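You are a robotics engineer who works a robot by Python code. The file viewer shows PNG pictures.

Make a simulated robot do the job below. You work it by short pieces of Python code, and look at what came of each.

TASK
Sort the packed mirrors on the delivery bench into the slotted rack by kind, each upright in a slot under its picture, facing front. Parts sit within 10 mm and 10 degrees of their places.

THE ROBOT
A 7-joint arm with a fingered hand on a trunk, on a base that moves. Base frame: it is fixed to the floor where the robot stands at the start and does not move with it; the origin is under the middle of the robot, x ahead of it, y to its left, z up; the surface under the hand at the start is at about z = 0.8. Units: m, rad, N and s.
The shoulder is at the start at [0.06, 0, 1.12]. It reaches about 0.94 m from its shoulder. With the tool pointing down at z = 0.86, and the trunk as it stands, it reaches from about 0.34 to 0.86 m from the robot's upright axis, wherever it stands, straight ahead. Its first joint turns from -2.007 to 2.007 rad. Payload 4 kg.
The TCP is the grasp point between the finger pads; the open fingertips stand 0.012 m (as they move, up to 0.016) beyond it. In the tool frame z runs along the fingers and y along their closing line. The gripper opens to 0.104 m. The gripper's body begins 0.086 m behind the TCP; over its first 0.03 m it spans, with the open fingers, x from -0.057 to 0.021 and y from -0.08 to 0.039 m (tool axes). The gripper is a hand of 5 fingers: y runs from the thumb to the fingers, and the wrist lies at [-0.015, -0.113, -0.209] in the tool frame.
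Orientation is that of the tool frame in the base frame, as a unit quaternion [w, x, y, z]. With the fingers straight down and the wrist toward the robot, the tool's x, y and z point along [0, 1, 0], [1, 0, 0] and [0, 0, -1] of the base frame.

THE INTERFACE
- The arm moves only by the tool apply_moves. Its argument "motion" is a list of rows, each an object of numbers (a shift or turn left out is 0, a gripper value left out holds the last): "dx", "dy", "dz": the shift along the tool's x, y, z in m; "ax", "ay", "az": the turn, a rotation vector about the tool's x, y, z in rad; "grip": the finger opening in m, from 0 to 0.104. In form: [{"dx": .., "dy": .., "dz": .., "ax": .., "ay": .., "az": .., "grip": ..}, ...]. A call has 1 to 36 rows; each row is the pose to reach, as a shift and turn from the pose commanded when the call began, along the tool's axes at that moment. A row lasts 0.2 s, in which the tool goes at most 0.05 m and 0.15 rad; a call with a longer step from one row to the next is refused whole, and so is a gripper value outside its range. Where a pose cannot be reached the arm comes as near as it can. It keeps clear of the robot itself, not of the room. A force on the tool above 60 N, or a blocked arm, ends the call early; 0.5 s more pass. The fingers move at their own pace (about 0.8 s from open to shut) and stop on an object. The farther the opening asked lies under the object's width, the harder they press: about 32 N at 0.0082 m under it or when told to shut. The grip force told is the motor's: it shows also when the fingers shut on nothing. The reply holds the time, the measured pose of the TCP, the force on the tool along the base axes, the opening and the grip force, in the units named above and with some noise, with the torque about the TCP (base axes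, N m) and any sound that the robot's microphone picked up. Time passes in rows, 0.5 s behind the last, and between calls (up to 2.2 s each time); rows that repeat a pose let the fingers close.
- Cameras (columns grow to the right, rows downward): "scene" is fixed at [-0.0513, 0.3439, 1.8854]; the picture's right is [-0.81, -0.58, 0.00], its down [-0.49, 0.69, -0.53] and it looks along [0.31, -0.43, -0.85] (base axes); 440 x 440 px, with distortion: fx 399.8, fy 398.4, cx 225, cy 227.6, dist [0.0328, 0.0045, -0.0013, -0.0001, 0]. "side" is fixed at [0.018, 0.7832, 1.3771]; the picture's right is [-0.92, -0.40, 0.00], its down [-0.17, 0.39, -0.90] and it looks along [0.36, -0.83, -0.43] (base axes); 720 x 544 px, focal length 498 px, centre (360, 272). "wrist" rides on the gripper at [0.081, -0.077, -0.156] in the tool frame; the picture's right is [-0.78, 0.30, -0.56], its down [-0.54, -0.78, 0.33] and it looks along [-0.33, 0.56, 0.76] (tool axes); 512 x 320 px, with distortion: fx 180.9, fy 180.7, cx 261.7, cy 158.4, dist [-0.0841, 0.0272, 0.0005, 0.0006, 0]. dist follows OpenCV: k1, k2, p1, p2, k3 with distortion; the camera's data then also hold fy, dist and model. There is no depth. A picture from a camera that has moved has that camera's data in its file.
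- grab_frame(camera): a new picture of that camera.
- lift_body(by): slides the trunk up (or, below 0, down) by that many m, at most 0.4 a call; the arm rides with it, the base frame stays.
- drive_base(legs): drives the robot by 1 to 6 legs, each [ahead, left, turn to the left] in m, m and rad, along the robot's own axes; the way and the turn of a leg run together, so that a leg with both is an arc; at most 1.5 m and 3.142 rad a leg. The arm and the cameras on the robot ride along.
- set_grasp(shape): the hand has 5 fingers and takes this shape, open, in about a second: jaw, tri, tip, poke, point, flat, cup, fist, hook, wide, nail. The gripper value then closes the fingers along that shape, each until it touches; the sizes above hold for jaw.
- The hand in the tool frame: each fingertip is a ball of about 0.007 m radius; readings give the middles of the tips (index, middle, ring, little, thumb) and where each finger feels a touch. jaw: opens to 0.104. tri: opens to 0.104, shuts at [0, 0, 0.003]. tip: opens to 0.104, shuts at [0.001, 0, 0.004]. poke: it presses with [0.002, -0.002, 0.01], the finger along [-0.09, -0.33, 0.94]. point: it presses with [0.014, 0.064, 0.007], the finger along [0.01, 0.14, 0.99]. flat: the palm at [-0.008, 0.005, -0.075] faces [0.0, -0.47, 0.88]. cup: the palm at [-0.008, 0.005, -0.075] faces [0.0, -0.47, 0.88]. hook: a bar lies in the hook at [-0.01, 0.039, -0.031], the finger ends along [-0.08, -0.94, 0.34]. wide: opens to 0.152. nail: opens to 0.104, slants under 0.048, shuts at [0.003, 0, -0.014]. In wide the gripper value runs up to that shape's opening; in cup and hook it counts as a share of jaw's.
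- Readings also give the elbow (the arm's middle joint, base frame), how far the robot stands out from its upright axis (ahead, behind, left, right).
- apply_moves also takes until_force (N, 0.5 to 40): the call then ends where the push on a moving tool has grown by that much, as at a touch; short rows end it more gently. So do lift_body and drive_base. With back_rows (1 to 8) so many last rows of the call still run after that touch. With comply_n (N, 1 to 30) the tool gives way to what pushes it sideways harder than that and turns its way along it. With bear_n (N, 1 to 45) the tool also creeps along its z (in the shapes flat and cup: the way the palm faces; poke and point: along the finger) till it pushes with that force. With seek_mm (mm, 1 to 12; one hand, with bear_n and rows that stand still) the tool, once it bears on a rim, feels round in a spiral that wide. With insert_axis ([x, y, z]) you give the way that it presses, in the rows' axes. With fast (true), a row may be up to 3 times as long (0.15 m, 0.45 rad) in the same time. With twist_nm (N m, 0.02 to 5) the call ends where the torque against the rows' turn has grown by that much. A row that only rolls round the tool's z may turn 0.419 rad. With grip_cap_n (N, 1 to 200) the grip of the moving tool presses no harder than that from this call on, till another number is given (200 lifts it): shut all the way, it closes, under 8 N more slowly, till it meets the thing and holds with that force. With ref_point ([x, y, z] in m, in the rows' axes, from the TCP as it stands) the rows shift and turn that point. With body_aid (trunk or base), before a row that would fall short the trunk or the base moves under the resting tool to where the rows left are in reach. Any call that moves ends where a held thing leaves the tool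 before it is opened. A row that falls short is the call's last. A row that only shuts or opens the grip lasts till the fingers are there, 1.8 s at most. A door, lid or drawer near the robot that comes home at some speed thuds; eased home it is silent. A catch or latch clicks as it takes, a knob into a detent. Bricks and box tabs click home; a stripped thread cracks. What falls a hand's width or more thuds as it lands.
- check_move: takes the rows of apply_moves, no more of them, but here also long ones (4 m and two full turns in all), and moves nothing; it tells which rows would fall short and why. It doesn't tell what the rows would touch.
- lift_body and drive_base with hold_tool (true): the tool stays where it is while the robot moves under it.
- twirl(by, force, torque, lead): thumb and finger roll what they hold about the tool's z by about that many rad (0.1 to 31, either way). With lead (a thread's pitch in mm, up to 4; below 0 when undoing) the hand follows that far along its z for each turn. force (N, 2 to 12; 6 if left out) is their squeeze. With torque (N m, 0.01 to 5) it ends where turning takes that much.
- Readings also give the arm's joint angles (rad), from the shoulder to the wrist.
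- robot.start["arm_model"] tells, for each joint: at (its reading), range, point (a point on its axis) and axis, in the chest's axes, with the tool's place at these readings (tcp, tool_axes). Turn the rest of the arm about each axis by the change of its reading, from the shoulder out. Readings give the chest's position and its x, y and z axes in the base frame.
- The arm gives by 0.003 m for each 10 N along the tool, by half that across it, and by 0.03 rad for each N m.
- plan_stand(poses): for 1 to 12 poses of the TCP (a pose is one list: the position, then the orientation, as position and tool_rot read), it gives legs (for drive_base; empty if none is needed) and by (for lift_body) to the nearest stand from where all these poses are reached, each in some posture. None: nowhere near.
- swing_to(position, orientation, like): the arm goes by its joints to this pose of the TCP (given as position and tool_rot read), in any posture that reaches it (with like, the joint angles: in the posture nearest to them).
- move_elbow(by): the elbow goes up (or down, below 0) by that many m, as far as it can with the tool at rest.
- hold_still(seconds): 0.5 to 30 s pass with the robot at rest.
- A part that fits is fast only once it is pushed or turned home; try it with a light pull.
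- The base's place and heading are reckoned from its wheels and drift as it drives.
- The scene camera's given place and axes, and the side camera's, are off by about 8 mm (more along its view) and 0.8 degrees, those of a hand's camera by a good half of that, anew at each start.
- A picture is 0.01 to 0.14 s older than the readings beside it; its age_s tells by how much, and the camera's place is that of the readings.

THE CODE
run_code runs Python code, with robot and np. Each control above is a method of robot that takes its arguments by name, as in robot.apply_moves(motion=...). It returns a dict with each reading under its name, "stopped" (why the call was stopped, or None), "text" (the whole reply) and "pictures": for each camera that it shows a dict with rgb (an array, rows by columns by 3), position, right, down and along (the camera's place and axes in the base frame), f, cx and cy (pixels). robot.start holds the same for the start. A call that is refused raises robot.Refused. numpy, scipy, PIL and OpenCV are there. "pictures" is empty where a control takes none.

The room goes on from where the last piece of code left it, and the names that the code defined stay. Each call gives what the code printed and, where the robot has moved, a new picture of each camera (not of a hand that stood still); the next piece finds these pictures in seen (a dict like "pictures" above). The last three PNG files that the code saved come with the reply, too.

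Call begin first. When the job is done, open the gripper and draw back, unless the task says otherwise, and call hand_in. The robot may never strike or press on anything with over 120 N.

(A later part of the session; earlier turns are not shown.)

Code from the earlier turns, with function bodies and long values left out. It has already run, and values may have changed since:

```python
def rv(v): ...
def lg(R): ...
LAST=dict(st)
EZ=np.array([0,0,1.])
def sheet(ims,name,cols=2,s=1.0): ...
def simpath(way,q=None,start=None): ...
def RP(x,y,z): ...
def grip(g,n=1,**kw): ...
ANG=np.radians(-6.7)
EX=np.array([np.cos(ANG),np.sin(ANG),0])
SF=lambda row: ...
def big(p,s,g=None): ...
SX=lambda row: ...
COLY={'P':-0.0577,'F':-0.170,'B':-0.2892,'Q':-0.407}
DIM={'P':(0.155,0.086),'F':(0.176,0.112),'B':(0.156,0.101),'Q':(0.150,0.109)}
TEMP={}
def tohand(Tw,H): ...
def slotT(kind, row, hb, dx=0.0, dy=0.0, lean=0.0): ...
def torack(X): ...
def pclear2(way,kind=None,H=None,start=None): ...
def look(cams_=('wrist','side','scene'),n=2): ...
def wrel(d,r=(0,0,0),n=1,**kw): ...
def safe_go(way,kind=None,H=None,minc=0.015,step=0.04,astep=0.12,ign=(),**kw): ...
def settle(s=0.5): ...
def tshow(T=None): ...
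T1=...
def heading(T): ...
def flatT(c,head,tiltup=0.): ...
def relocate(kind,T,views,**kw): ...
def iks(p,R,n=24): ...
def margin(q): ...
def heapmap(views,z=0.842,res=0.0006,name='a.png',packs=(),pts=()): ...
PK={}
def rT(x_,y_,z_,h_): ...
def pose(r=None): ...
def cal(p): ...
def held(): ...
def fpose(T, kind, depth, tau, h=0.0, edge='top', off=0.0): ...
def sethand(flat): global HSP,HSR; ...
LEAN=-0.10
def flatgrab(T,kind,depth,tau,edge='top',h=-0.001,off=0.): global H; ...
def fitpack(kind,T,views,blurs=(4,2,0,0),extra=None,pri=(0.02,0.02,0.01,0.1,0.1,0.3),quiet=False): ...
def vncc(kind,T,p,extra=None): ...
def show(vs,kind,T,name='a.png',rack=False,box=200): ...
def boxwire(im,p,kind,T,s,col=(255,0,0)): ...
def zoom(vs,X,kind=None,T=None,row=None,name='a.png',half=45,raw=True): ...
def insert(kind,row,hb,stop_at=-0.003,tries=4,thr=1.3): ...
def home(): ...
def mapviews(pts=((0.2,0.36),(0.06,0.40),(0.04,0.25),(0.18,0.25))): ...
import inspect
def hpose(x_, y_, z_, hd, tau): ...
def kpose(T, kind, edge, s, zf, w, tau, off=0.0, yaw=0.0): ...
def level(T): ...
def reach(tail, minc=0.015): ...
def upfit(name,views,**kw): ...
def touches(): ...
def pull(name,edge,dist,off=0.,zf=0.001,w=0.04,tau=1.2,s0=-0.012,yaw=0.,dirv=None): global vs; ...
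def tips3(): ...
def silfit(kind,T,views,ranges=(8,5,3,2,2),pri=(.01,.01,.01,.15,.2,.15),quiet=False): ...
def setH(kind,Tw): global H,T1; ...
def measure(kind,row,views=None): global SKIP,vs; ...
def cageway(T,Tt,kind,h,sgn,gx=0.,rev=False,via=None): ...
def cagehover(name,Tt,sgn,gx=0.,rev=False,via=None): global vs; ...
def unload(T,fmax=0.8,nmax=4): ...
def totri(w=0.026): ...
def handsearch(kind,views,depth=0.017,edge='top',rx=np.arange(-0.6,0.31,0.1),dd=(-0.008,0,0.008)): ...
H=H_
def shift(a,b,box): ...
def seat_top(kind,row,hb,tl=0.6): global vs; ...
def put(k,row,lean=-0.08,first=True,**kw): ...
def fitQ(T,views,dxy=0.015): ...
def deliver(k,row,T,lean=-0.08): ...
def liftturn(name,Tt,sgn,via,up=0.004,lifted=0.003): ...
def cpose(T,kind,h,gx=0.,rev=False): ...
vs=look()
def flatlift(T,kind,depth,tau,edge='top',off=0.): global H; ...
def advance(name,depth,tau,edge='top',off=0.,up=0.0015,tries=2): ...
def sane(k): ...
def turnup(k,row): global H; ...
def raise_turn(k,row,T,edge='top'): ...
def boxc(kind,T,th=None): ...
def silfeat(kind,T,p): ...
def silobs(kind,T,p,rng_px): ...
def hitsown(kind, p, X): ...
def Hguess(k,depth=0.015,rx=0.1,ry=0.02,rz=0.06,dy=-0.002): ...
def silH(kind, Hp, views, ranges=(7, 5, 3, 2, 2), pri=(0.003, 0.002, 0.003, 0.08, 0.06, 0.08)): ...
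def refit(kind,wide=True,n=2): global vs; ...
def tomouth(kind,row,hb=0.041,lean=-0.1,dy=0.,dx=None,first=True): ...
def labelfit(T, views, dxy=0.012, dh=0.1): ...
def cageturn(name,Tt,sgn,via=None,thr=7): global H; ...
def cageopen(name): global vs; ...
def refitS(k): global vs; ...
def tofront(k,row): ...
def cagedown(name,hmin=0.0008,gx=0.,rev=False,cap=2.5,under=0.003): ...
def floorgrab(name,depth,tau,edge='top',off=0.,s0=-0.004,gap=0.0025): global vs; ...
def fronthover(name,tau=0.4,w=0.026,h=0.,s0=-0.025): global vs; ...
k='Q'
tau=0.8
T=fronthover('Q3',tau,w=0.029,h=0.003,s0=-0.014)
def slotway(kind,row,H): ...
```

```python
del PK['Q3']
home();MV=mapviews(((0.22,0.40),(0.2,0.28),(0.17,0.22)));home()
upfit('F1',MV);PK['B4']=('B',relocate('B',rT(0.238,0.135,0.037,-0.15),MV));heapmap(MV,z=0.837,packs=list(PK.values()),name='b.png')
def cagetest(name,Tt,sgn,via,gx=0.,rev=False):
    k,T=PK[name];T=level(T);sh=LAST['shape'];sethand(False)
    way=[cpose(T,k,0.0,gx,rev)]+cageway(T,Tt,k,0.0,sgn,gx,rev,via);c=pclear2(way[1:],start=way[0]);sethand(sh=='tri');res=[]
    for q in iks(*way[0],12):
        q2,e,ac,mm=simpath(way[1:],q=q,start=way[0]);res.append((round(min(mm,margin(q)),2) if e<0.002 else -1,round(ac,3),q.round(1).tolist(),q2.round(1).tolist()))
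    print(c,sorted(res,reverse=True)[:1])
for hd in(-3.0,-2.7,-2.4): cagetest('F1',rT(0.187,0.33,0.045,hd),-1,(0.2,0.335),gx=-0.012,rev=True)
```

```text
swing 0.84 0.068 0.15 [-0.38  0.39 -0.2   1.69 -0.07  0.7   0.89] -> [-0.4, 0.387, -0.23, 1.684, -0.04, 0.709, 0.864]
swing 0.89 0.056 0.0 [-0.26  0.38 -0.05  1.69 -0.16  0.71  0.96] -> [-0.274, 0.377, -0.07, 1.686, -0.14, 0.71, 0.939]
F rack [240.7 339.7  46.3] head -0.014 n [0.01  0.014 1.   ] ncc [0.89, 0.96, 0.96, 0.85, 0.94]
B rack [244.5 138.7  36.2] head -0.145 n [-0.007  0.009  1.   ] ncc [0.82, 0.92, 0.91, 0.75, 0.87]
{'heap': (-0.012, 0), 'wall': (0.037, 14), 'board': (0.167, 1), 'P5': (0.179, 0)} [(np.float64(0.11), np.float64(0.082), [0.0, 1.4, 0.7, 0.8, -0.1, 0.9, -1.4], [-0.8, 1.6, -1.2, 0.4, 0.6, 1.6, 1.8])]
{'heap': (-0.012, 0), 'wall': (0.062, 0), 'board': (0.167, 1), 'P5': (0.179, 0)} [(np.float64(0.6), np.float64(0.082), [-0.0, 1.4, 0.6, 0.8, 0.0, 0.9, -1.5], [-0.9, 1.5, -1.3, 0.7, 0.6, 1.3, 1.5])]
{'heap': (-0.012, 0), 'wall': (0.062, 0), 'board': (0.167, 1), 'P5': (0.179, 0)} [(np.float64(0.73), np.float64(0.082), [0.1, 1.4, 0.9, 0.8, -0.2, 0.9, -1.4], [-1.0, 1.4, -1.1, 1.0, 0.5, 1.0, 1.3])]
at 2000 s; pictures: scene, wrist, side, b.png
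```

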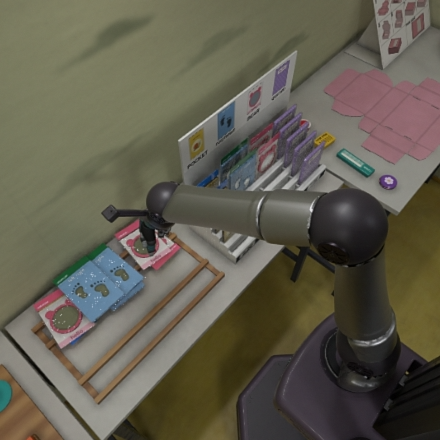

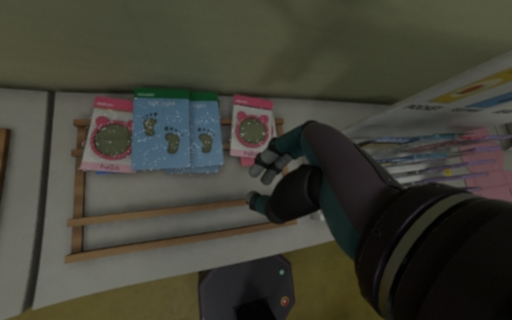

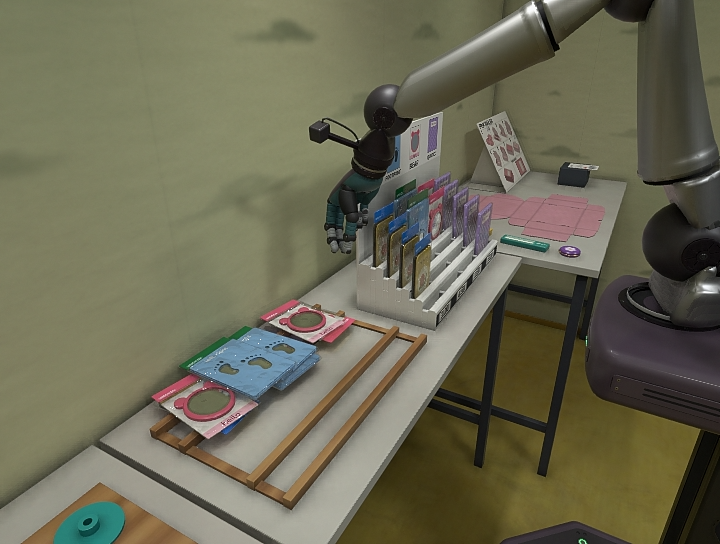

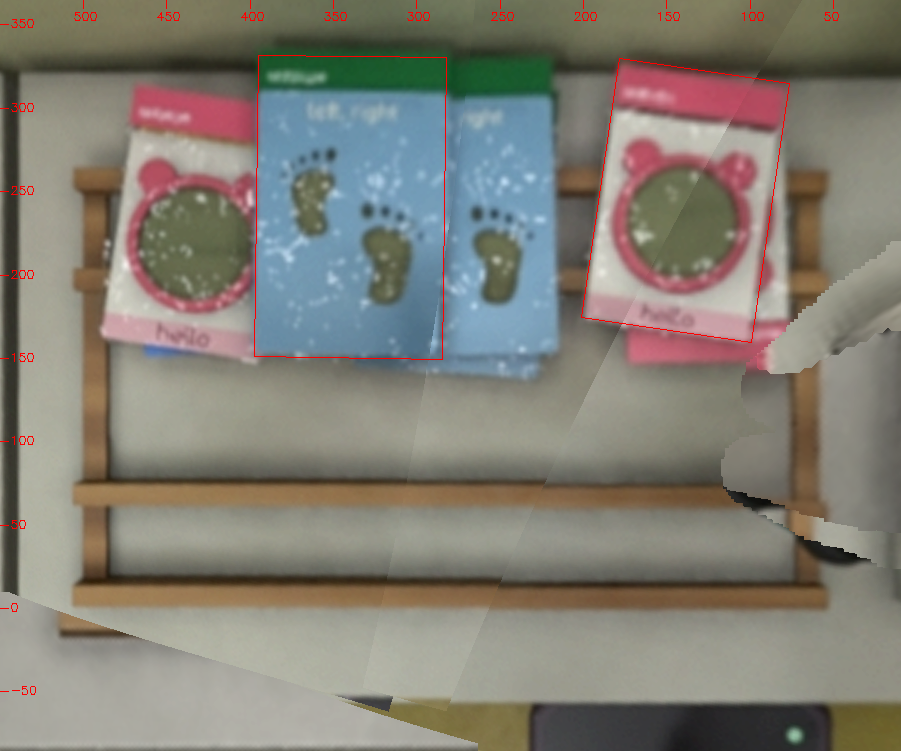

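```python
Tt=rT(0.19,0.312,0.046,-2.7);via=(0.205,0.325)
T=cagehover('F1',Tt,-1,gx=-0.012,rev=True,via=via)
```

```text
{'heap': (-0.012, 0), 'wall': (0.059, 0), 'board': (0.157, 2), 'P5': (0.17, 2)}
swing 1.43 0.057 0.01 [-0.23  1.06 -0.01  0.73  0.69  1.21 -1.56] -> [-0.209, 1.054, 0.042, 0.747, 0.635, 1.199, -1.55]
F rack [241.7 339.7  45.3] head -0.014 n [0.01  0.011 1.   ] ncc [0.78, 0.78, 0.76, 0.75]
[-0.204, 1.23, 0.054, 0.787, 0.682, 1.026, -1.689] (array([-0.9541,  1.612 , -1.4206,  0.8028,  0.8328,  1.3208,  1.392 ]), np.float64(9.483488696613454e-05), np.float64(0.061359340887631), np.float64(0.6106772706561139))
at 2009 s; pictures: scene, wrist, side, a.png
```

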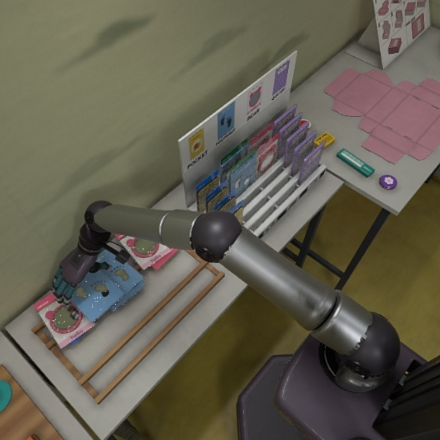

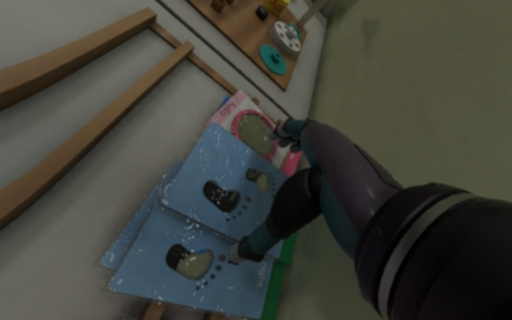

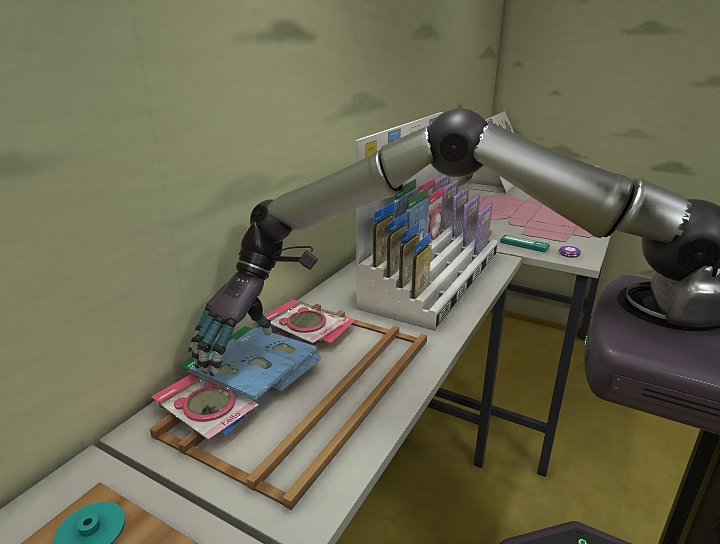

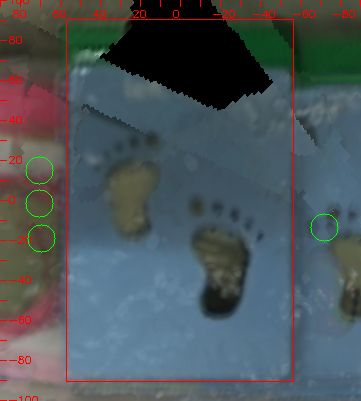

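```python
cagedown('F1',gx=-0.012,rev=True)
if LAST['mean force'][2]<4 and cageturn('F1',Tt,-1,via=via): cageopen('F1')
```

```text
before [2.5 3.5 2.6] [0, 0, 0, 0, 0]
w0.1105 g2.4 Fz2.8 i 62.8,0.8 >-5.5,2.2 | m 63.0,0.8 >-6.9,2.6 | r 60.1,-0.1 >-3.9,4.5 | t -61.8,0.1 >6.5,0.6 h[2.3 3.4 5.2 1.2]
[[-19.0, 60.0], [-1.1, 60.1], [15.5, 57.2], [-13.1, -64.6]]
in hand: centre [-12.7   2.8   3.2] rot [ 0.09  -0.027  3.138]
Fz1.0 g2.6 [1, 0, 0, 0, 1] [1.7 2.7 1.4] arm 0.101
Fz1.5 g2.5 [1, 1, 0, 0, 1] [0.3 1.3 0.4] arm 0.130
Fz3.2 g2.2 [1, 1, 0, 0, 1] [-0.2  2.4  0.6] arm 0.129
Fz4.4 g2.6 [1, 1, 0, 0, 1] [2.5 4.9 2.6] arm 0.130
Fz4.5 g3.1 [1, 1, 0, 0, 1] [1.8 5.  1.5] arm 0.131
Fz8.8 g2.9 [1, 1, 0, 0, 1] [4.3 6.9 3.4] arm 0.131
STOP None
at 2038 s; pictures: scene, wrist, side
```

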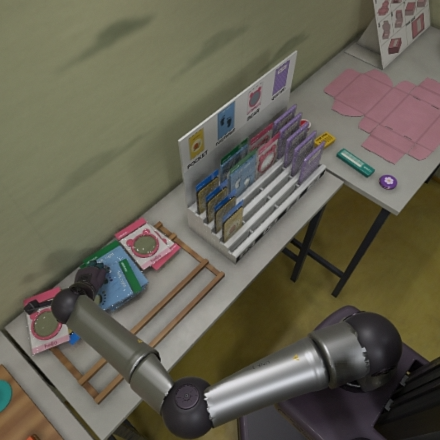

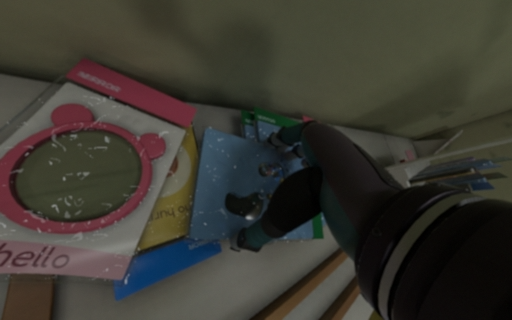

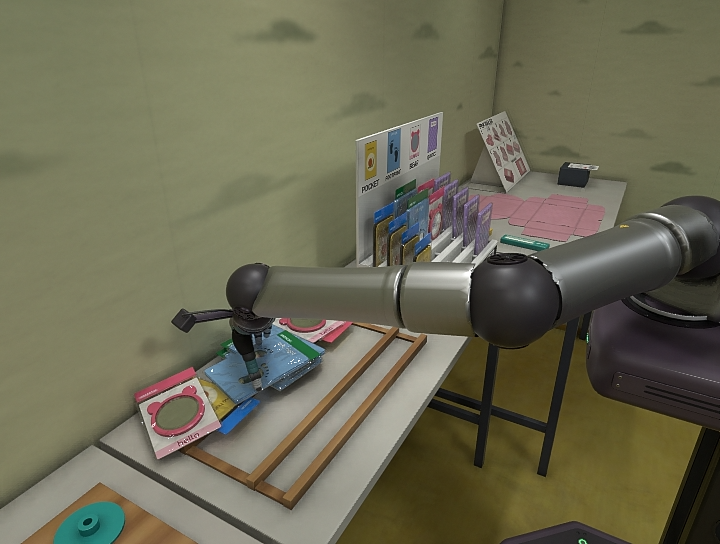

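```python
print(LAST['touch']);wrel(EZ*0.002);grip(DIM['F'][1]+0.012);settle();tshow();wrel(EZ*0.02,n=4);wrel(EZ*0.07,n=3);settle();v0=look()
p,R=pose();safe_go([(RP(0.12,0.3,0.2),R)],ign=('heap',));totri(0.03);home()
MV=mapviews(((0.22,0.46),(0.18,0.38),(0.2,0.28)))
print(heading(PK['F1'][1])-ANG,torack(PK['F1'][1][0]))
PK['F1']=('F',relocate('F',level(PK['F1'][1]),MV));heapmap(MV,z=0.835,packs=list(PK.values()),name='b.png')
sheet([big(MV[0],2),big(v0[0],2)],'a.png',1,1)
```

```text
[[0.0059, 0.0589, 0.0079], [-0.0119, 0.0637, 0.0062], None, None, [0.0002, -0.0599, 0.007]]
w0.1247 g0.0 Fz0.0 i 68.8,-4.0 | m 70.4,-1.2 | r 69.7,-6.4 | t -69.8,-3.2 
swing 0.91 0.048 0.11 [-0.23  0.39 -0.01  1.69 -0.18  0.7   0.98] -> [-0.25, 0.384, -0.04, 1.695, -0.164, 0.695, 0.962]
-2.244547569631804 [0.2077 0.3264 0.0453]
F rack [205.5 317.   44.7] head -1.884 n [0.043 0.099 0.994] ncc [0.77, 0.83, 0.86, 0.82, 0.82]
at 2056 s; pictures: scene, wrist, side, b.png, a.png
```

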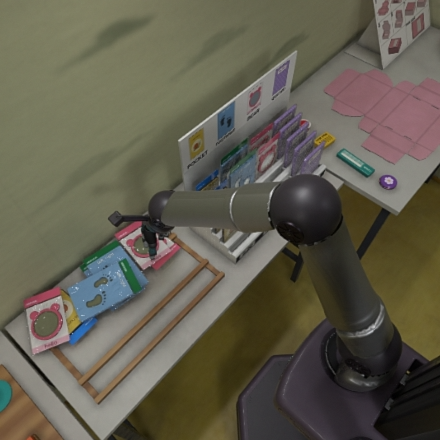

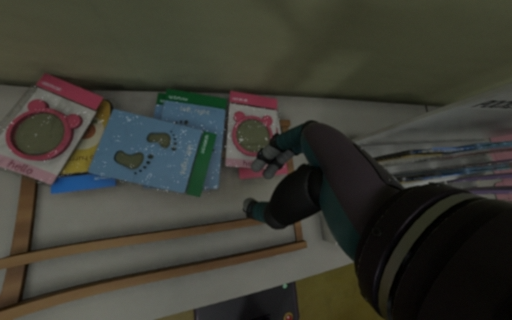

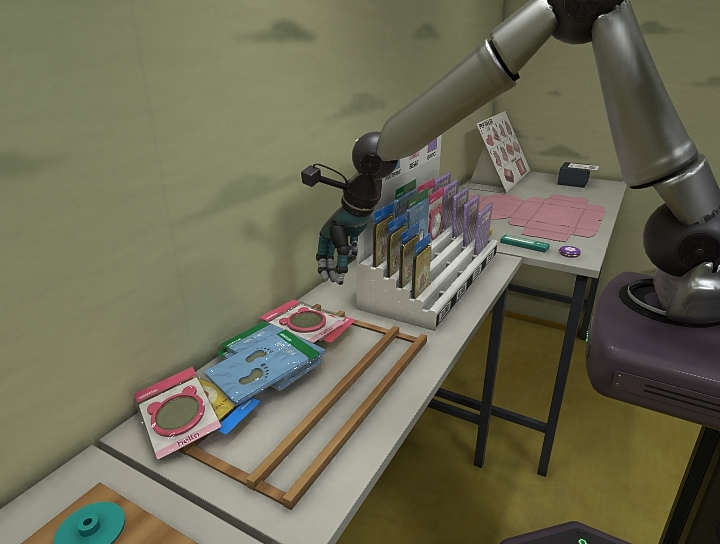

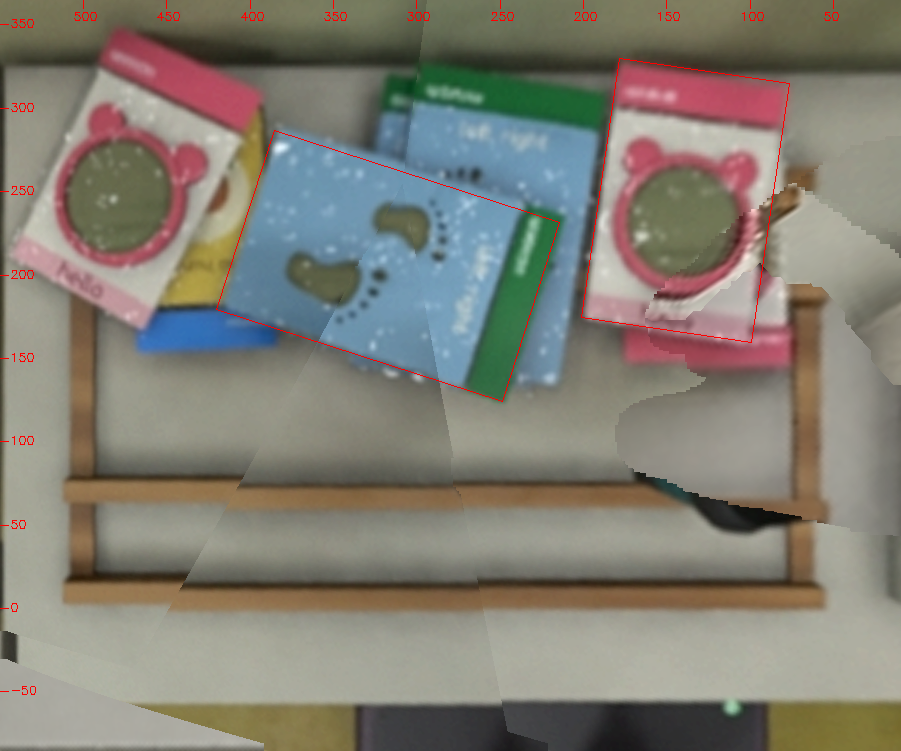

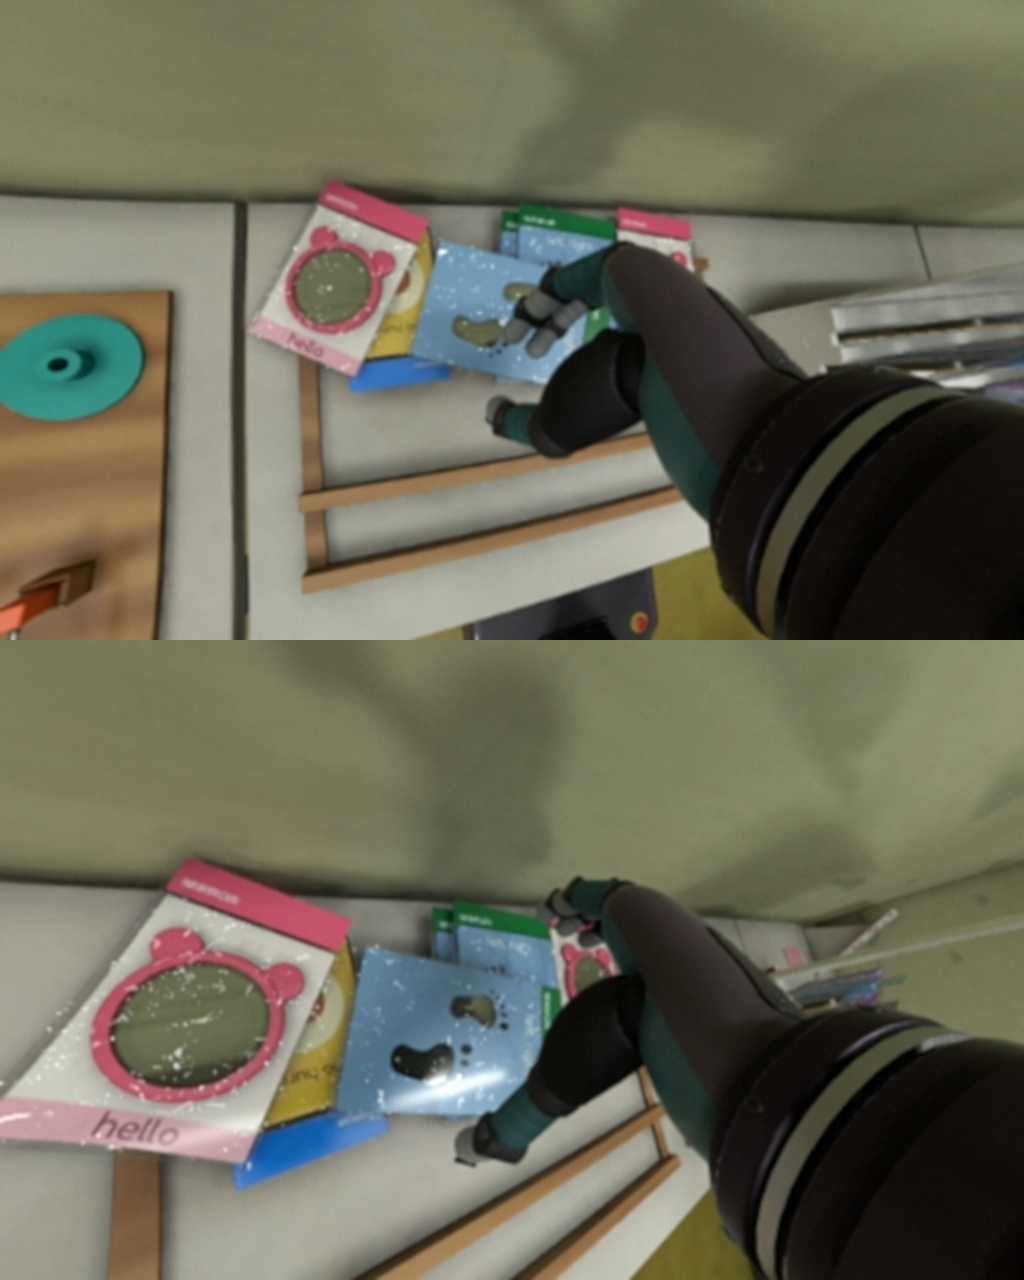

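```python
PK['F2']=('F',fitpack('F',rT(0.226,0.257,0.036,-0.17),MV,extra=TEMP['F']['pts'][...,0]>0.02,pri=(.01,.01,.002,.02,.02,.1)))
Tt=rT(0.183,0.277,0.046,-2.5);via=(0.197,0.281)
cagetest('F1',Tt,-1,via,gx=-0.005,rev=True)
home();T=cagehover('F1',Tt,-1,gx=-0.005,rev=True,via=via)
```

```text
F rack [228.8 256.8  39.2] head -0.159 n [0.032 0.007 0.999] ncc [0.87, 0.91, 0.94, 0.73, 0.93]
{'heap': (-0.012, 0), 'wall': (0.066, 0), 'board': (0.195, 4), 'rail4': (0.195, 4)} [(np.float64(1.01), np.float64(0.128), [-0.7, 1.1, -0.4, 1.2, -0.5, 0.5, 1.3], [-0.8, 1.2, -0.5, 1.1, -0.3, 0.9, 1.7])]
swing 0.9 0.104 0.0 [-0.27  0.39 -0.06  1.69 -0.16  0.69  0.96] -> [-0.26, 0.386, -0.054, 1.696, -0.155, 0.689, 0.956]
{'heap': (-0.012, 0), 'wall': (0.065, 0), 'board': (0.195, 5), 'rail4': (0.195, 5)}
way score 1.09 [-0.72  1.16 -0.38  1.12 -0.4   0.91  1.72] 69
F rack [205.2 315.   44.1] head -1.874 n [0.02  0.076 0.997] ncc [0.78, 0.78, 0.74, 0.58]
[-0.675, 1.016, -0.295, 1.279, -0.552, 0.52, 1.295] (array([-0.731 ,  1.1671, -0.4111,  1.1273, -0.365 ,  0.8977,  1.7024]), np.float64(6.235323833724066e-06), np.float64(0.127856472842717), np.float64(1.0146928432588649))
at 2065 s; pictures: scene, wrist, side, a.png
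```

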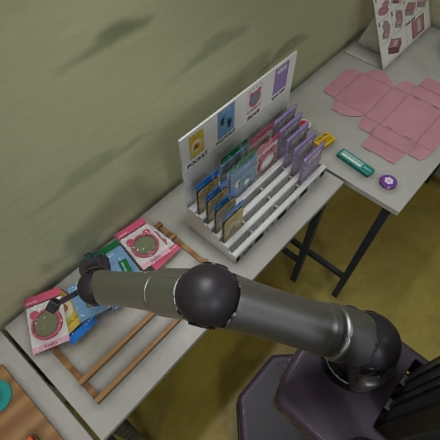

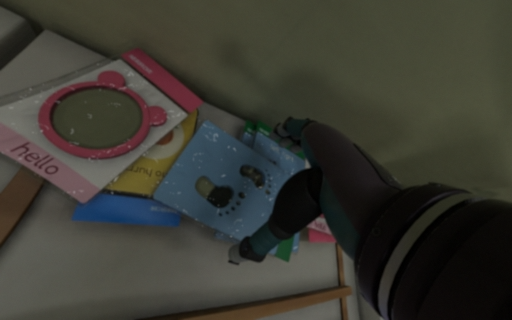

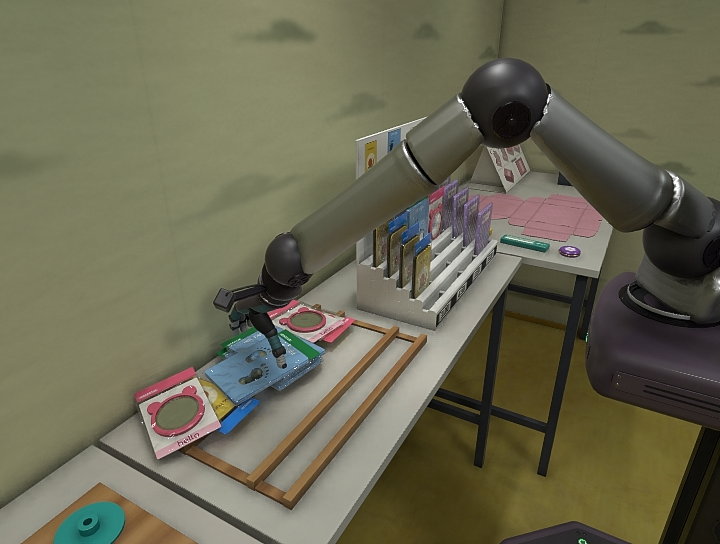

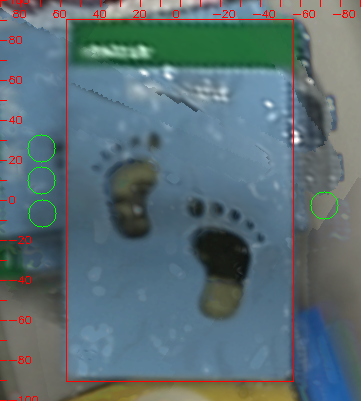

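```python
exec(inspect.getsource(cageturn).replace("LAST['mean force'][2]>6","LAST['mean force'][2]>4.2"))
cagedown('F1',hmin=0.0012,gx=-0.005,rev=True,cap=1.5,under=0.001)
T=level(PK['F1'][1]);Ta=flatT(RP(*via,0.046),heading(T))
if LAST['mean force'][2]<3: print(cageturn('F1',Ta,0))
vs=look();T2=fitpack('F',level(PK['F1'][1]),vs,pri=(.01,.01,.003,.06,.06,.2));show(vs,'F',T2)
```

```text
before [-0.1  0.3 -0.5] [0, 0, 0, 0, 0]
w0.1145 g2.0 Fz0.5 i 62.3,-0.1 >-5.3,1.9 | m 63.9,0.7 | r 61.9,-0.9 | t -63.2,-0.1 >7.0,0.9 h[3.2 3.2 5.6 1.5]
[[-8.9, 60.5], [8.6, 62.1], [24.8, 60.0], [-2.9, -65.0]]
in hand: centre [-3.2  1.8  2.5] rot [ 0.076 -0.025  3.136]
Fz0.3 g1.8 [1, 0, 0, 0, 1] [3.6 3.6 1.9] arm 0.131
True
F rack [199.9 291.8  45.5] head -1.840 n [ 0.003 -0.01   1.   ] ncc [0.66, 0.71, 0.78]
at 2077 s; pictures: scene, wrist, side, a.png
```

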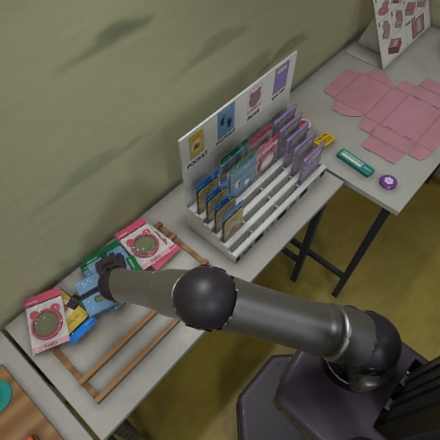

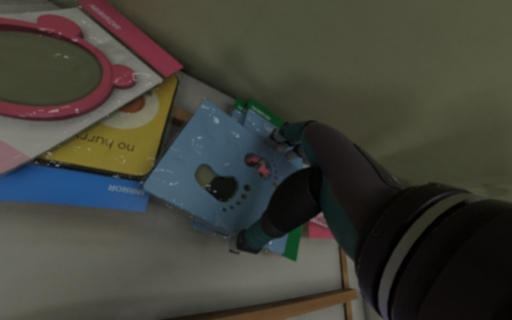

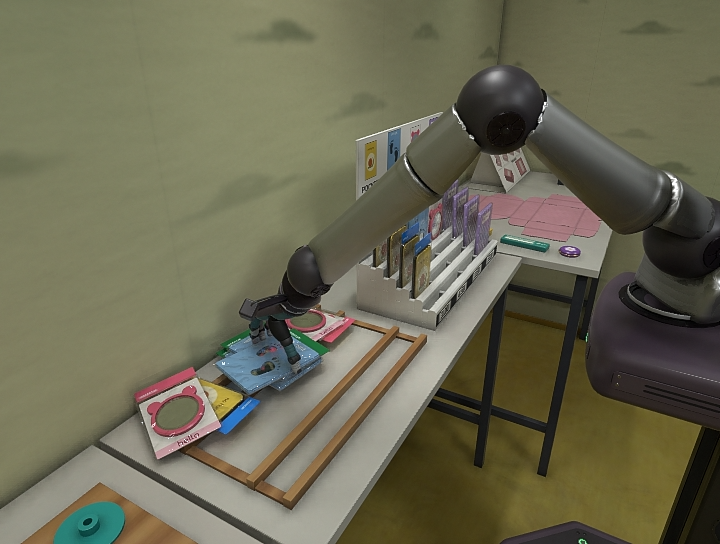

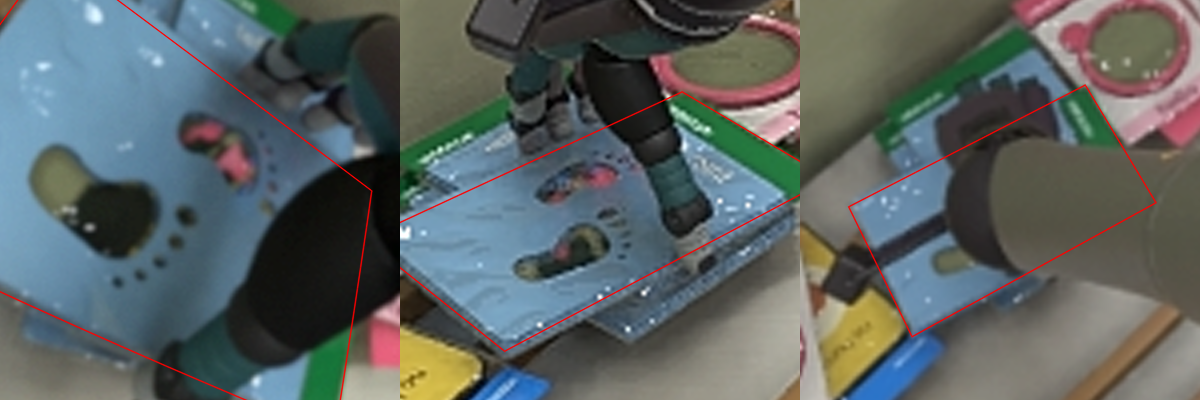

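```python
PK['F1']=('F',T2);wrel(-EZ*0.0007);grip(DIM['F'][1]-0.003,grip_cap_n=2.2);settle();tshow(level(T2))
if cageturn('F1',rT(0.181,0.272,0.0455,-2.52),-1,via=(0.196,0.276)): cageopen('F1')
```

```text
w0.1153 g2.4 Fz1.2 i 64.1,-0.1 >-6.1,1.6 | m 63.9,0.7 >-6.0,1.2 | r 61.9,-1.6 >-2.6,5.6 | t -61.8,-0.8 >6.5,1.1 h[1.4 1.5 4.5 0.4]
in hand: centre [7.4 0.5 0.2] rot [ 0.076 -0.023  3.103]
Fz0.0 g2.8 [1, 1, 0, 0, 1] [1.4 1.8 0.7] arm 0.130
Fz0.9 g2.0 [1, 1, 0, 0, 1] [1.  1.5 0.4] arm 0.130
Fz0.5 g2.4 [1, 1, 0, 0, 1] [1.9 1.9 0.2] arm 0.131
Fz1.1 g1.8 [1, 1, 0, 0, 1] [-0.4 -1.2 -1.5] arm 0.130
F rack [179.3 273.4  45.8] head -2.515 n [-0.004 -0.011  1.   ] ncc [0.8, 0.76, 0]
at 2093 s; pictures: scene, wrist, side, a.png
```

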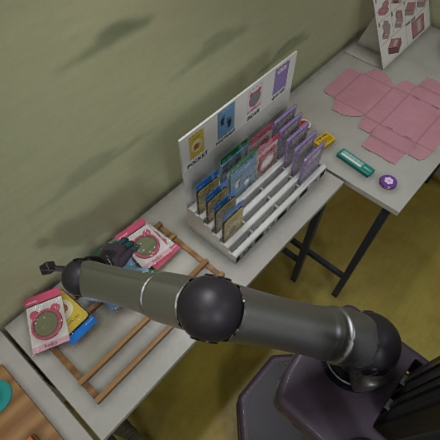

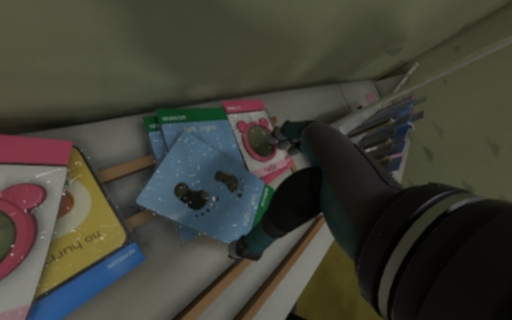

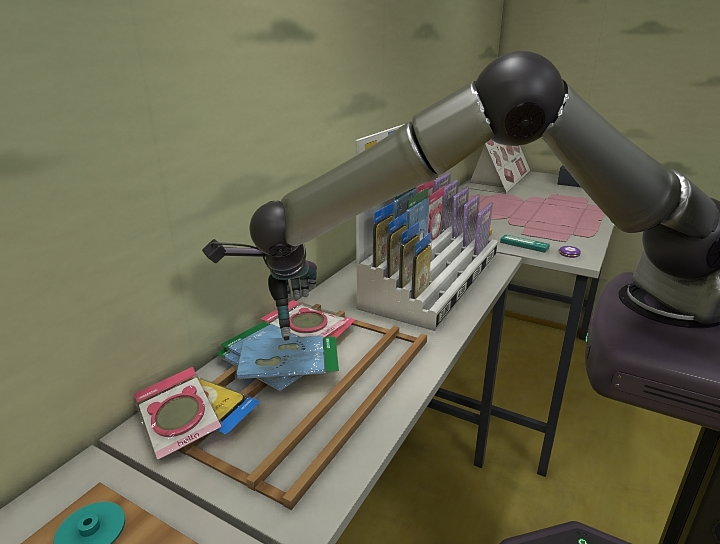

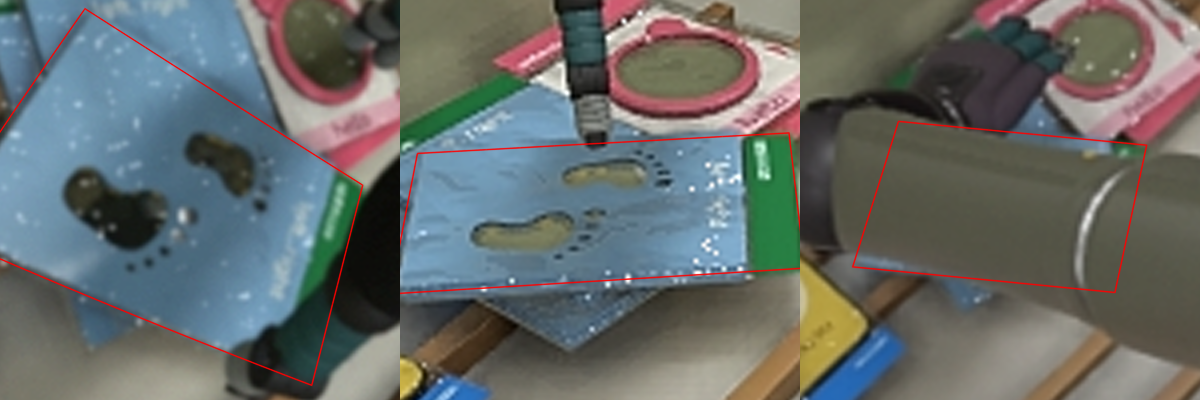

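```python
k='F';tau=0.8;T=fronthover('F1',tau,w=0.026,h=0.003,s0=-0.014);show(vs,k,T)
if flatgrab(T,k,0.021,tau,h=0.0) and flatlift(T,k,0.021,tau): deliver('F',3,T,lean=-0.07)
```

```text
swing 1.18 0.102 0.02 [-0.82  0.59 -0.78  1.74  0.59  0.93  2.3 ] -> [-0.798, 0.571, -0.749, 1.745, 0.559, 0.916, 2.328]
F rack [180.1 274.1  46.1] head -2.527 n [0.015 0.006 1.   ] ncc [0.85, 0.8, 0.77, 0.85]
[-0.637, 0.867, -0.527, 1.772, 0.822, 0.611, 2.115]
touch [[113.3, 9.4, -18.9], [112.3, -8.3, -18.4], [84.0, 0.8, 9.6]]
w0.0257 g0.0 Fz2.1 i 19.6,3.7 | m 18.5,4.0 >20.7,-3.5 | r -6.9,-55.4 | t -21.3,3.2
at 2107 s; pictures: scene, wrist, side, a.png
```

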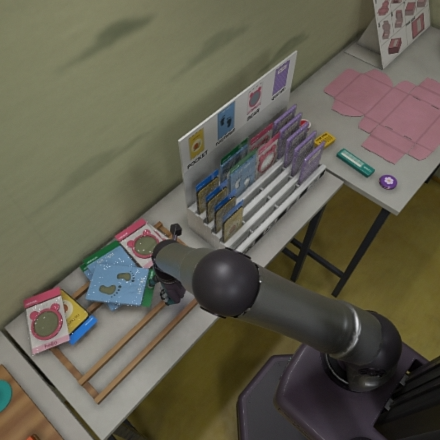

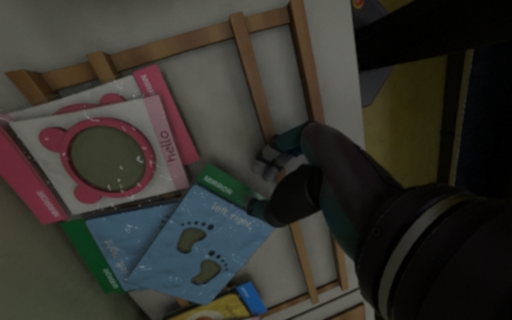

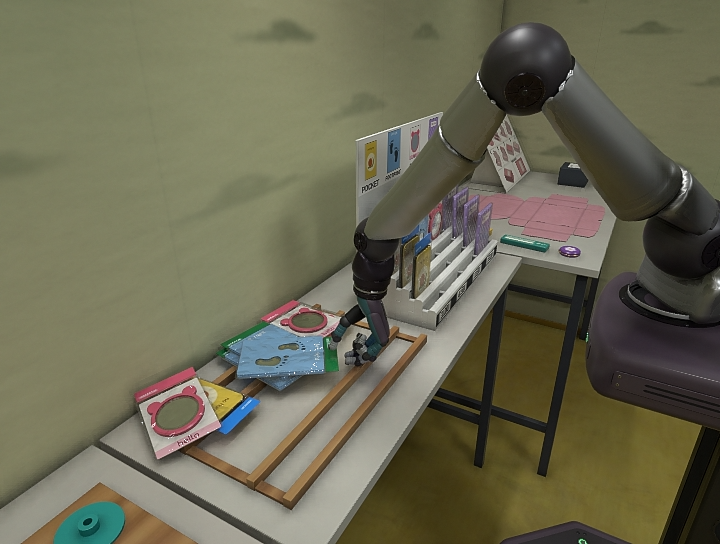

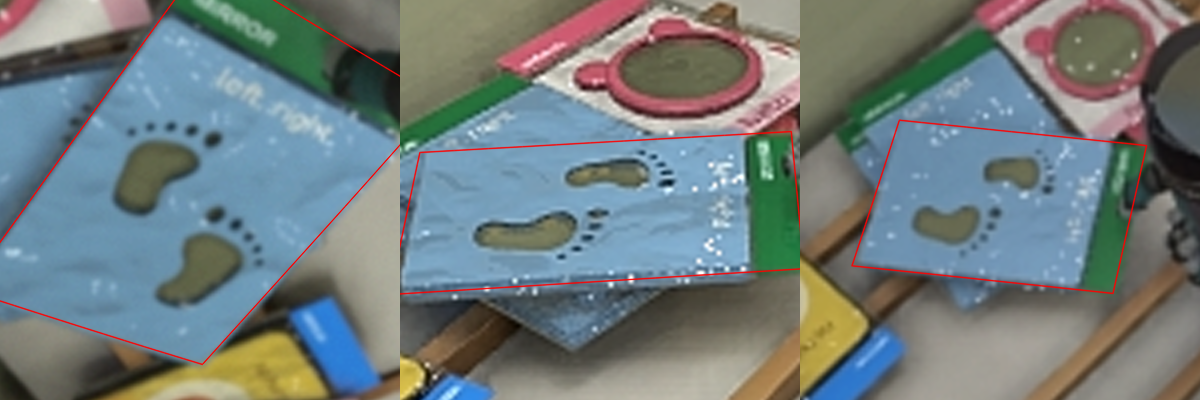

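```python
if advance('F1',0.021,tau,up=0.0035,tries=1) and flatlift(T,k,0.021,tau): print('lifted')
```

```text
in False [0, 0, 0, 0, 0] [[84.0, 8.6, -15.0], [84.0, -9.8, -15.4], [54.7, -0.0, 13.5]]
w0.0116 g6.1 Fz0.2 i 14.1,2.7 >-0.6,-10.5 | m 9.4,5.4 >-2.9,-3.2 | r -6.4,-64.4 | t -10.8,1.8 >3.0,5.1 
w0.0109 g6.2 Fz-0.1 i 11.8,2.8 | m 6.9,4.1 >-4.0,-3.2 | r -4.4,-64.8 | t -7.5,0.5 >-0.2,8.6 
w0.0103 g6.4 Fz-0.5 i 11.8,2.8 | m 7.2,3.0 >-6.2,1.0 | r -4.4,-64.8 | t -7.5,1.1 >6.0,0.1 
t2125 w6.1 g13.1 6.3 9.7 2.3* | -9.5 6.3 3.8* | 0.8 -5.1 1.5*
lifted
at 2125 s; pictures: scene, wrist, side
```

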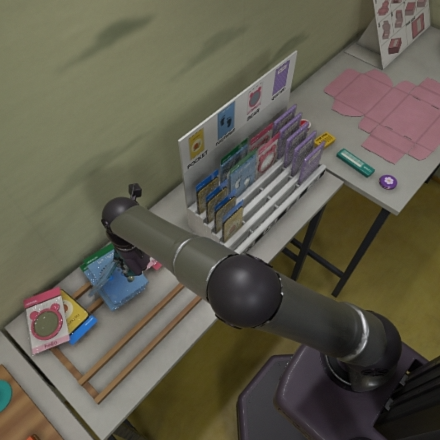

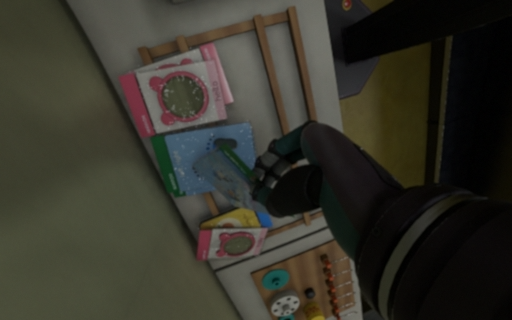

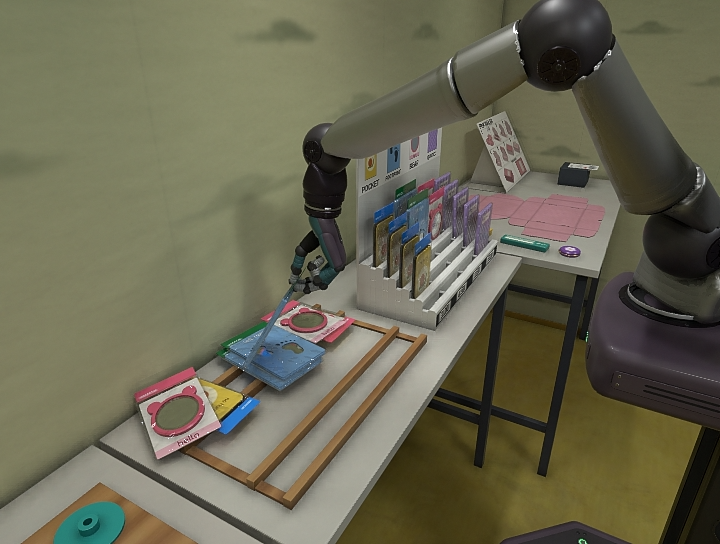

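```python
def raise_turn(k,row,T,edge='top'):
    p,R=pose();Rt=fpose(level(T),k,0.017,1.15)[1];b=torack(p)
    safe_go([(p+EZ*max(0.03,0.23-b[2])-EX*max(0,min(0.04,b[0]-0.1)),R@rv(0.4*lg(R.T@Rt))),(RP(0.04,0.26,0.29),Rt)],k,H,ign=('heap',),step=0.02,astep=0.06);settle();tips3();assert held()
    turnup(k,row)
raise_turn(k,3,T);show(vs,k,T1,'b.png');print(LAST['touch']);print(sane(k))
```

```text
t2128 w6.4 g12.4 8.6 8.6 1.9* | -8.8 5.4 2.5* | -0.4 -4.1 1.5*
swing 0.79 0.063 0.03 [ 0.02  0.    0.21  1.94 -0.21  0.57  0.33] -> [-0.237, -0.003, -0.045, 1.943, -0.202, 0.572, 0.321]
[[1.28, 0.05, 0.0, 0.1], [1.18, 0.05, -0.008, 0.1], [1.13, 0.0, -0.008, 0.1], [1.03, 0.0, 0.0, 0.1]]
F rack [ 24.1 167.4 258.8] head -0.834 n [-0.963  0.259  0.072] ncc [0.65, 0.69, 0.68]
pinch [76.3 -0.8 -5.4] rot [0.069 0.063 0.148] bot [ 22.4 173.1 168.4] [-0.148  0.068 -0.065] g 13.1
t2132 w3.8 g13.1 8.0 7.9 3.2* | -8.6 4.7 3.7* | -0.3 -3.4 1.4*
[[0.009, 0.0031, 0.0021], [-0.0081, -0.0006, 0.0042], None, None, [-0.0001, 0.0004, 0.0014]]
True
at 2132 s; pictures: scene, wrist, side, b.png
```

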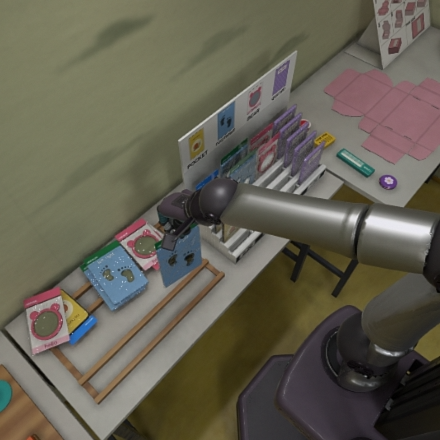

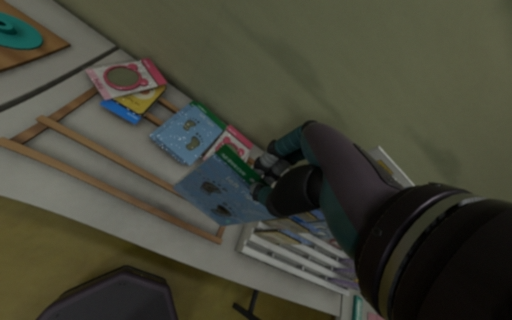

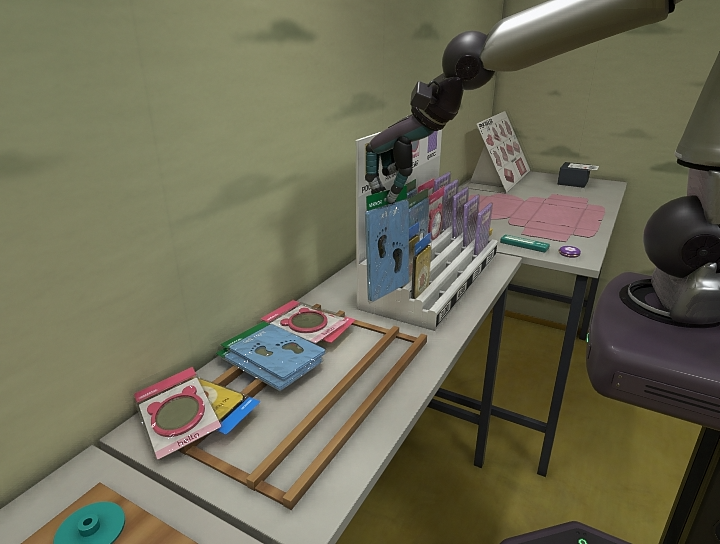

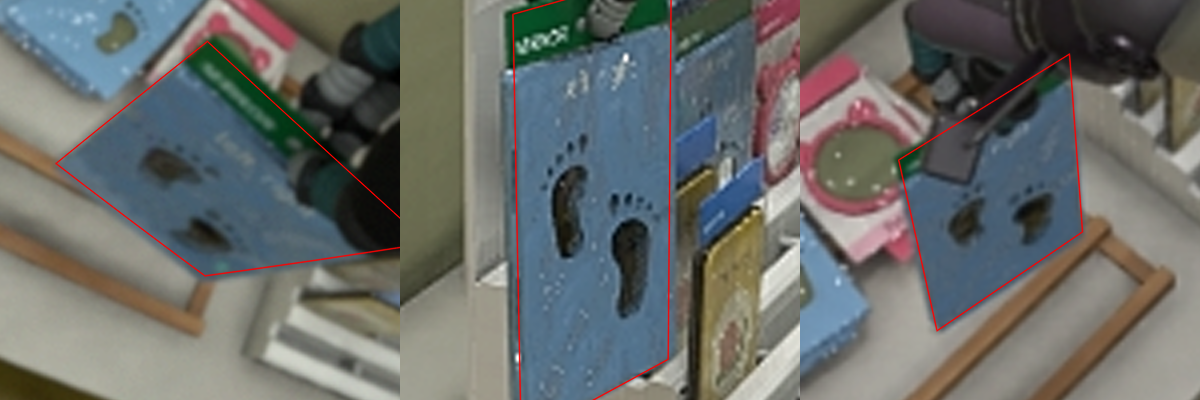

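```python
del PK['F1']
tofront(k,3);tips3()
if sane(k): put(k,3,lean=-0.07)
```

```text
sil [('wr', 31, 0.26), ('si', 25, 0.38), ('sc', 26, 0.16)] pinch [73.4 -1.4 -4. ] rot [0.153 0.087 0.124] bot [ -32.7 -169.1  119.5] [ 0.019  0.043 -0.012] g 13.3
sil [('wr', 23, 0.27), ('si', 17, 0.14), ('sc', 15, 0.19)] pinch [73.4 -1.4 -3.6] rot [0.183 0.097 0.134] bot [  67.  -168.7  110.5] [-0.006 -0.053 -0.01 ] g 13.0
t2138 w1.4 g13.0 8.0 7.9 3.2* | -8.7 5.1 5.0* | 0.8 -4.8 2.4*
sil [('wr', 21, 0.19), ('si', 15, 0.13), ('sc', 15, 0.15)] pinch [73.  -1.7 -4.2] rot [0.18  0.102 0.158] bot [  86.  -167.2  104.4] [-0.028 -0.078 -0.009] g 12.8
sil [('wr', 22, 0.22), ('si', 13, 0.16), ('sc', 15, 0.15)] pinch [72.6 -2.  -4.2] rot [0.187 0.097 0.138] bot [  84.  -169.6   92.9] [ 0.02  -0.062  0.001] g 13.7
[] end, dx,dy 0 0
True
floor at hb -1.0 [-0.2 -0.6  4.1]
None [-0.1 -0.2  0.2] [[100.1, -161.8, 221.1], [99.8, -179.3, 221.2], [76.8, -171.6, 206.9]]
PLACED F 3 err mm [-1.2  1.3 -3.4] deg [ 0.4  0.7 -0.5] [(0.61, 0.8), (0.44, 0.47), (0.32, 0.67)]
at 2184 s; pictures: scene, wrist, side, a.png
```

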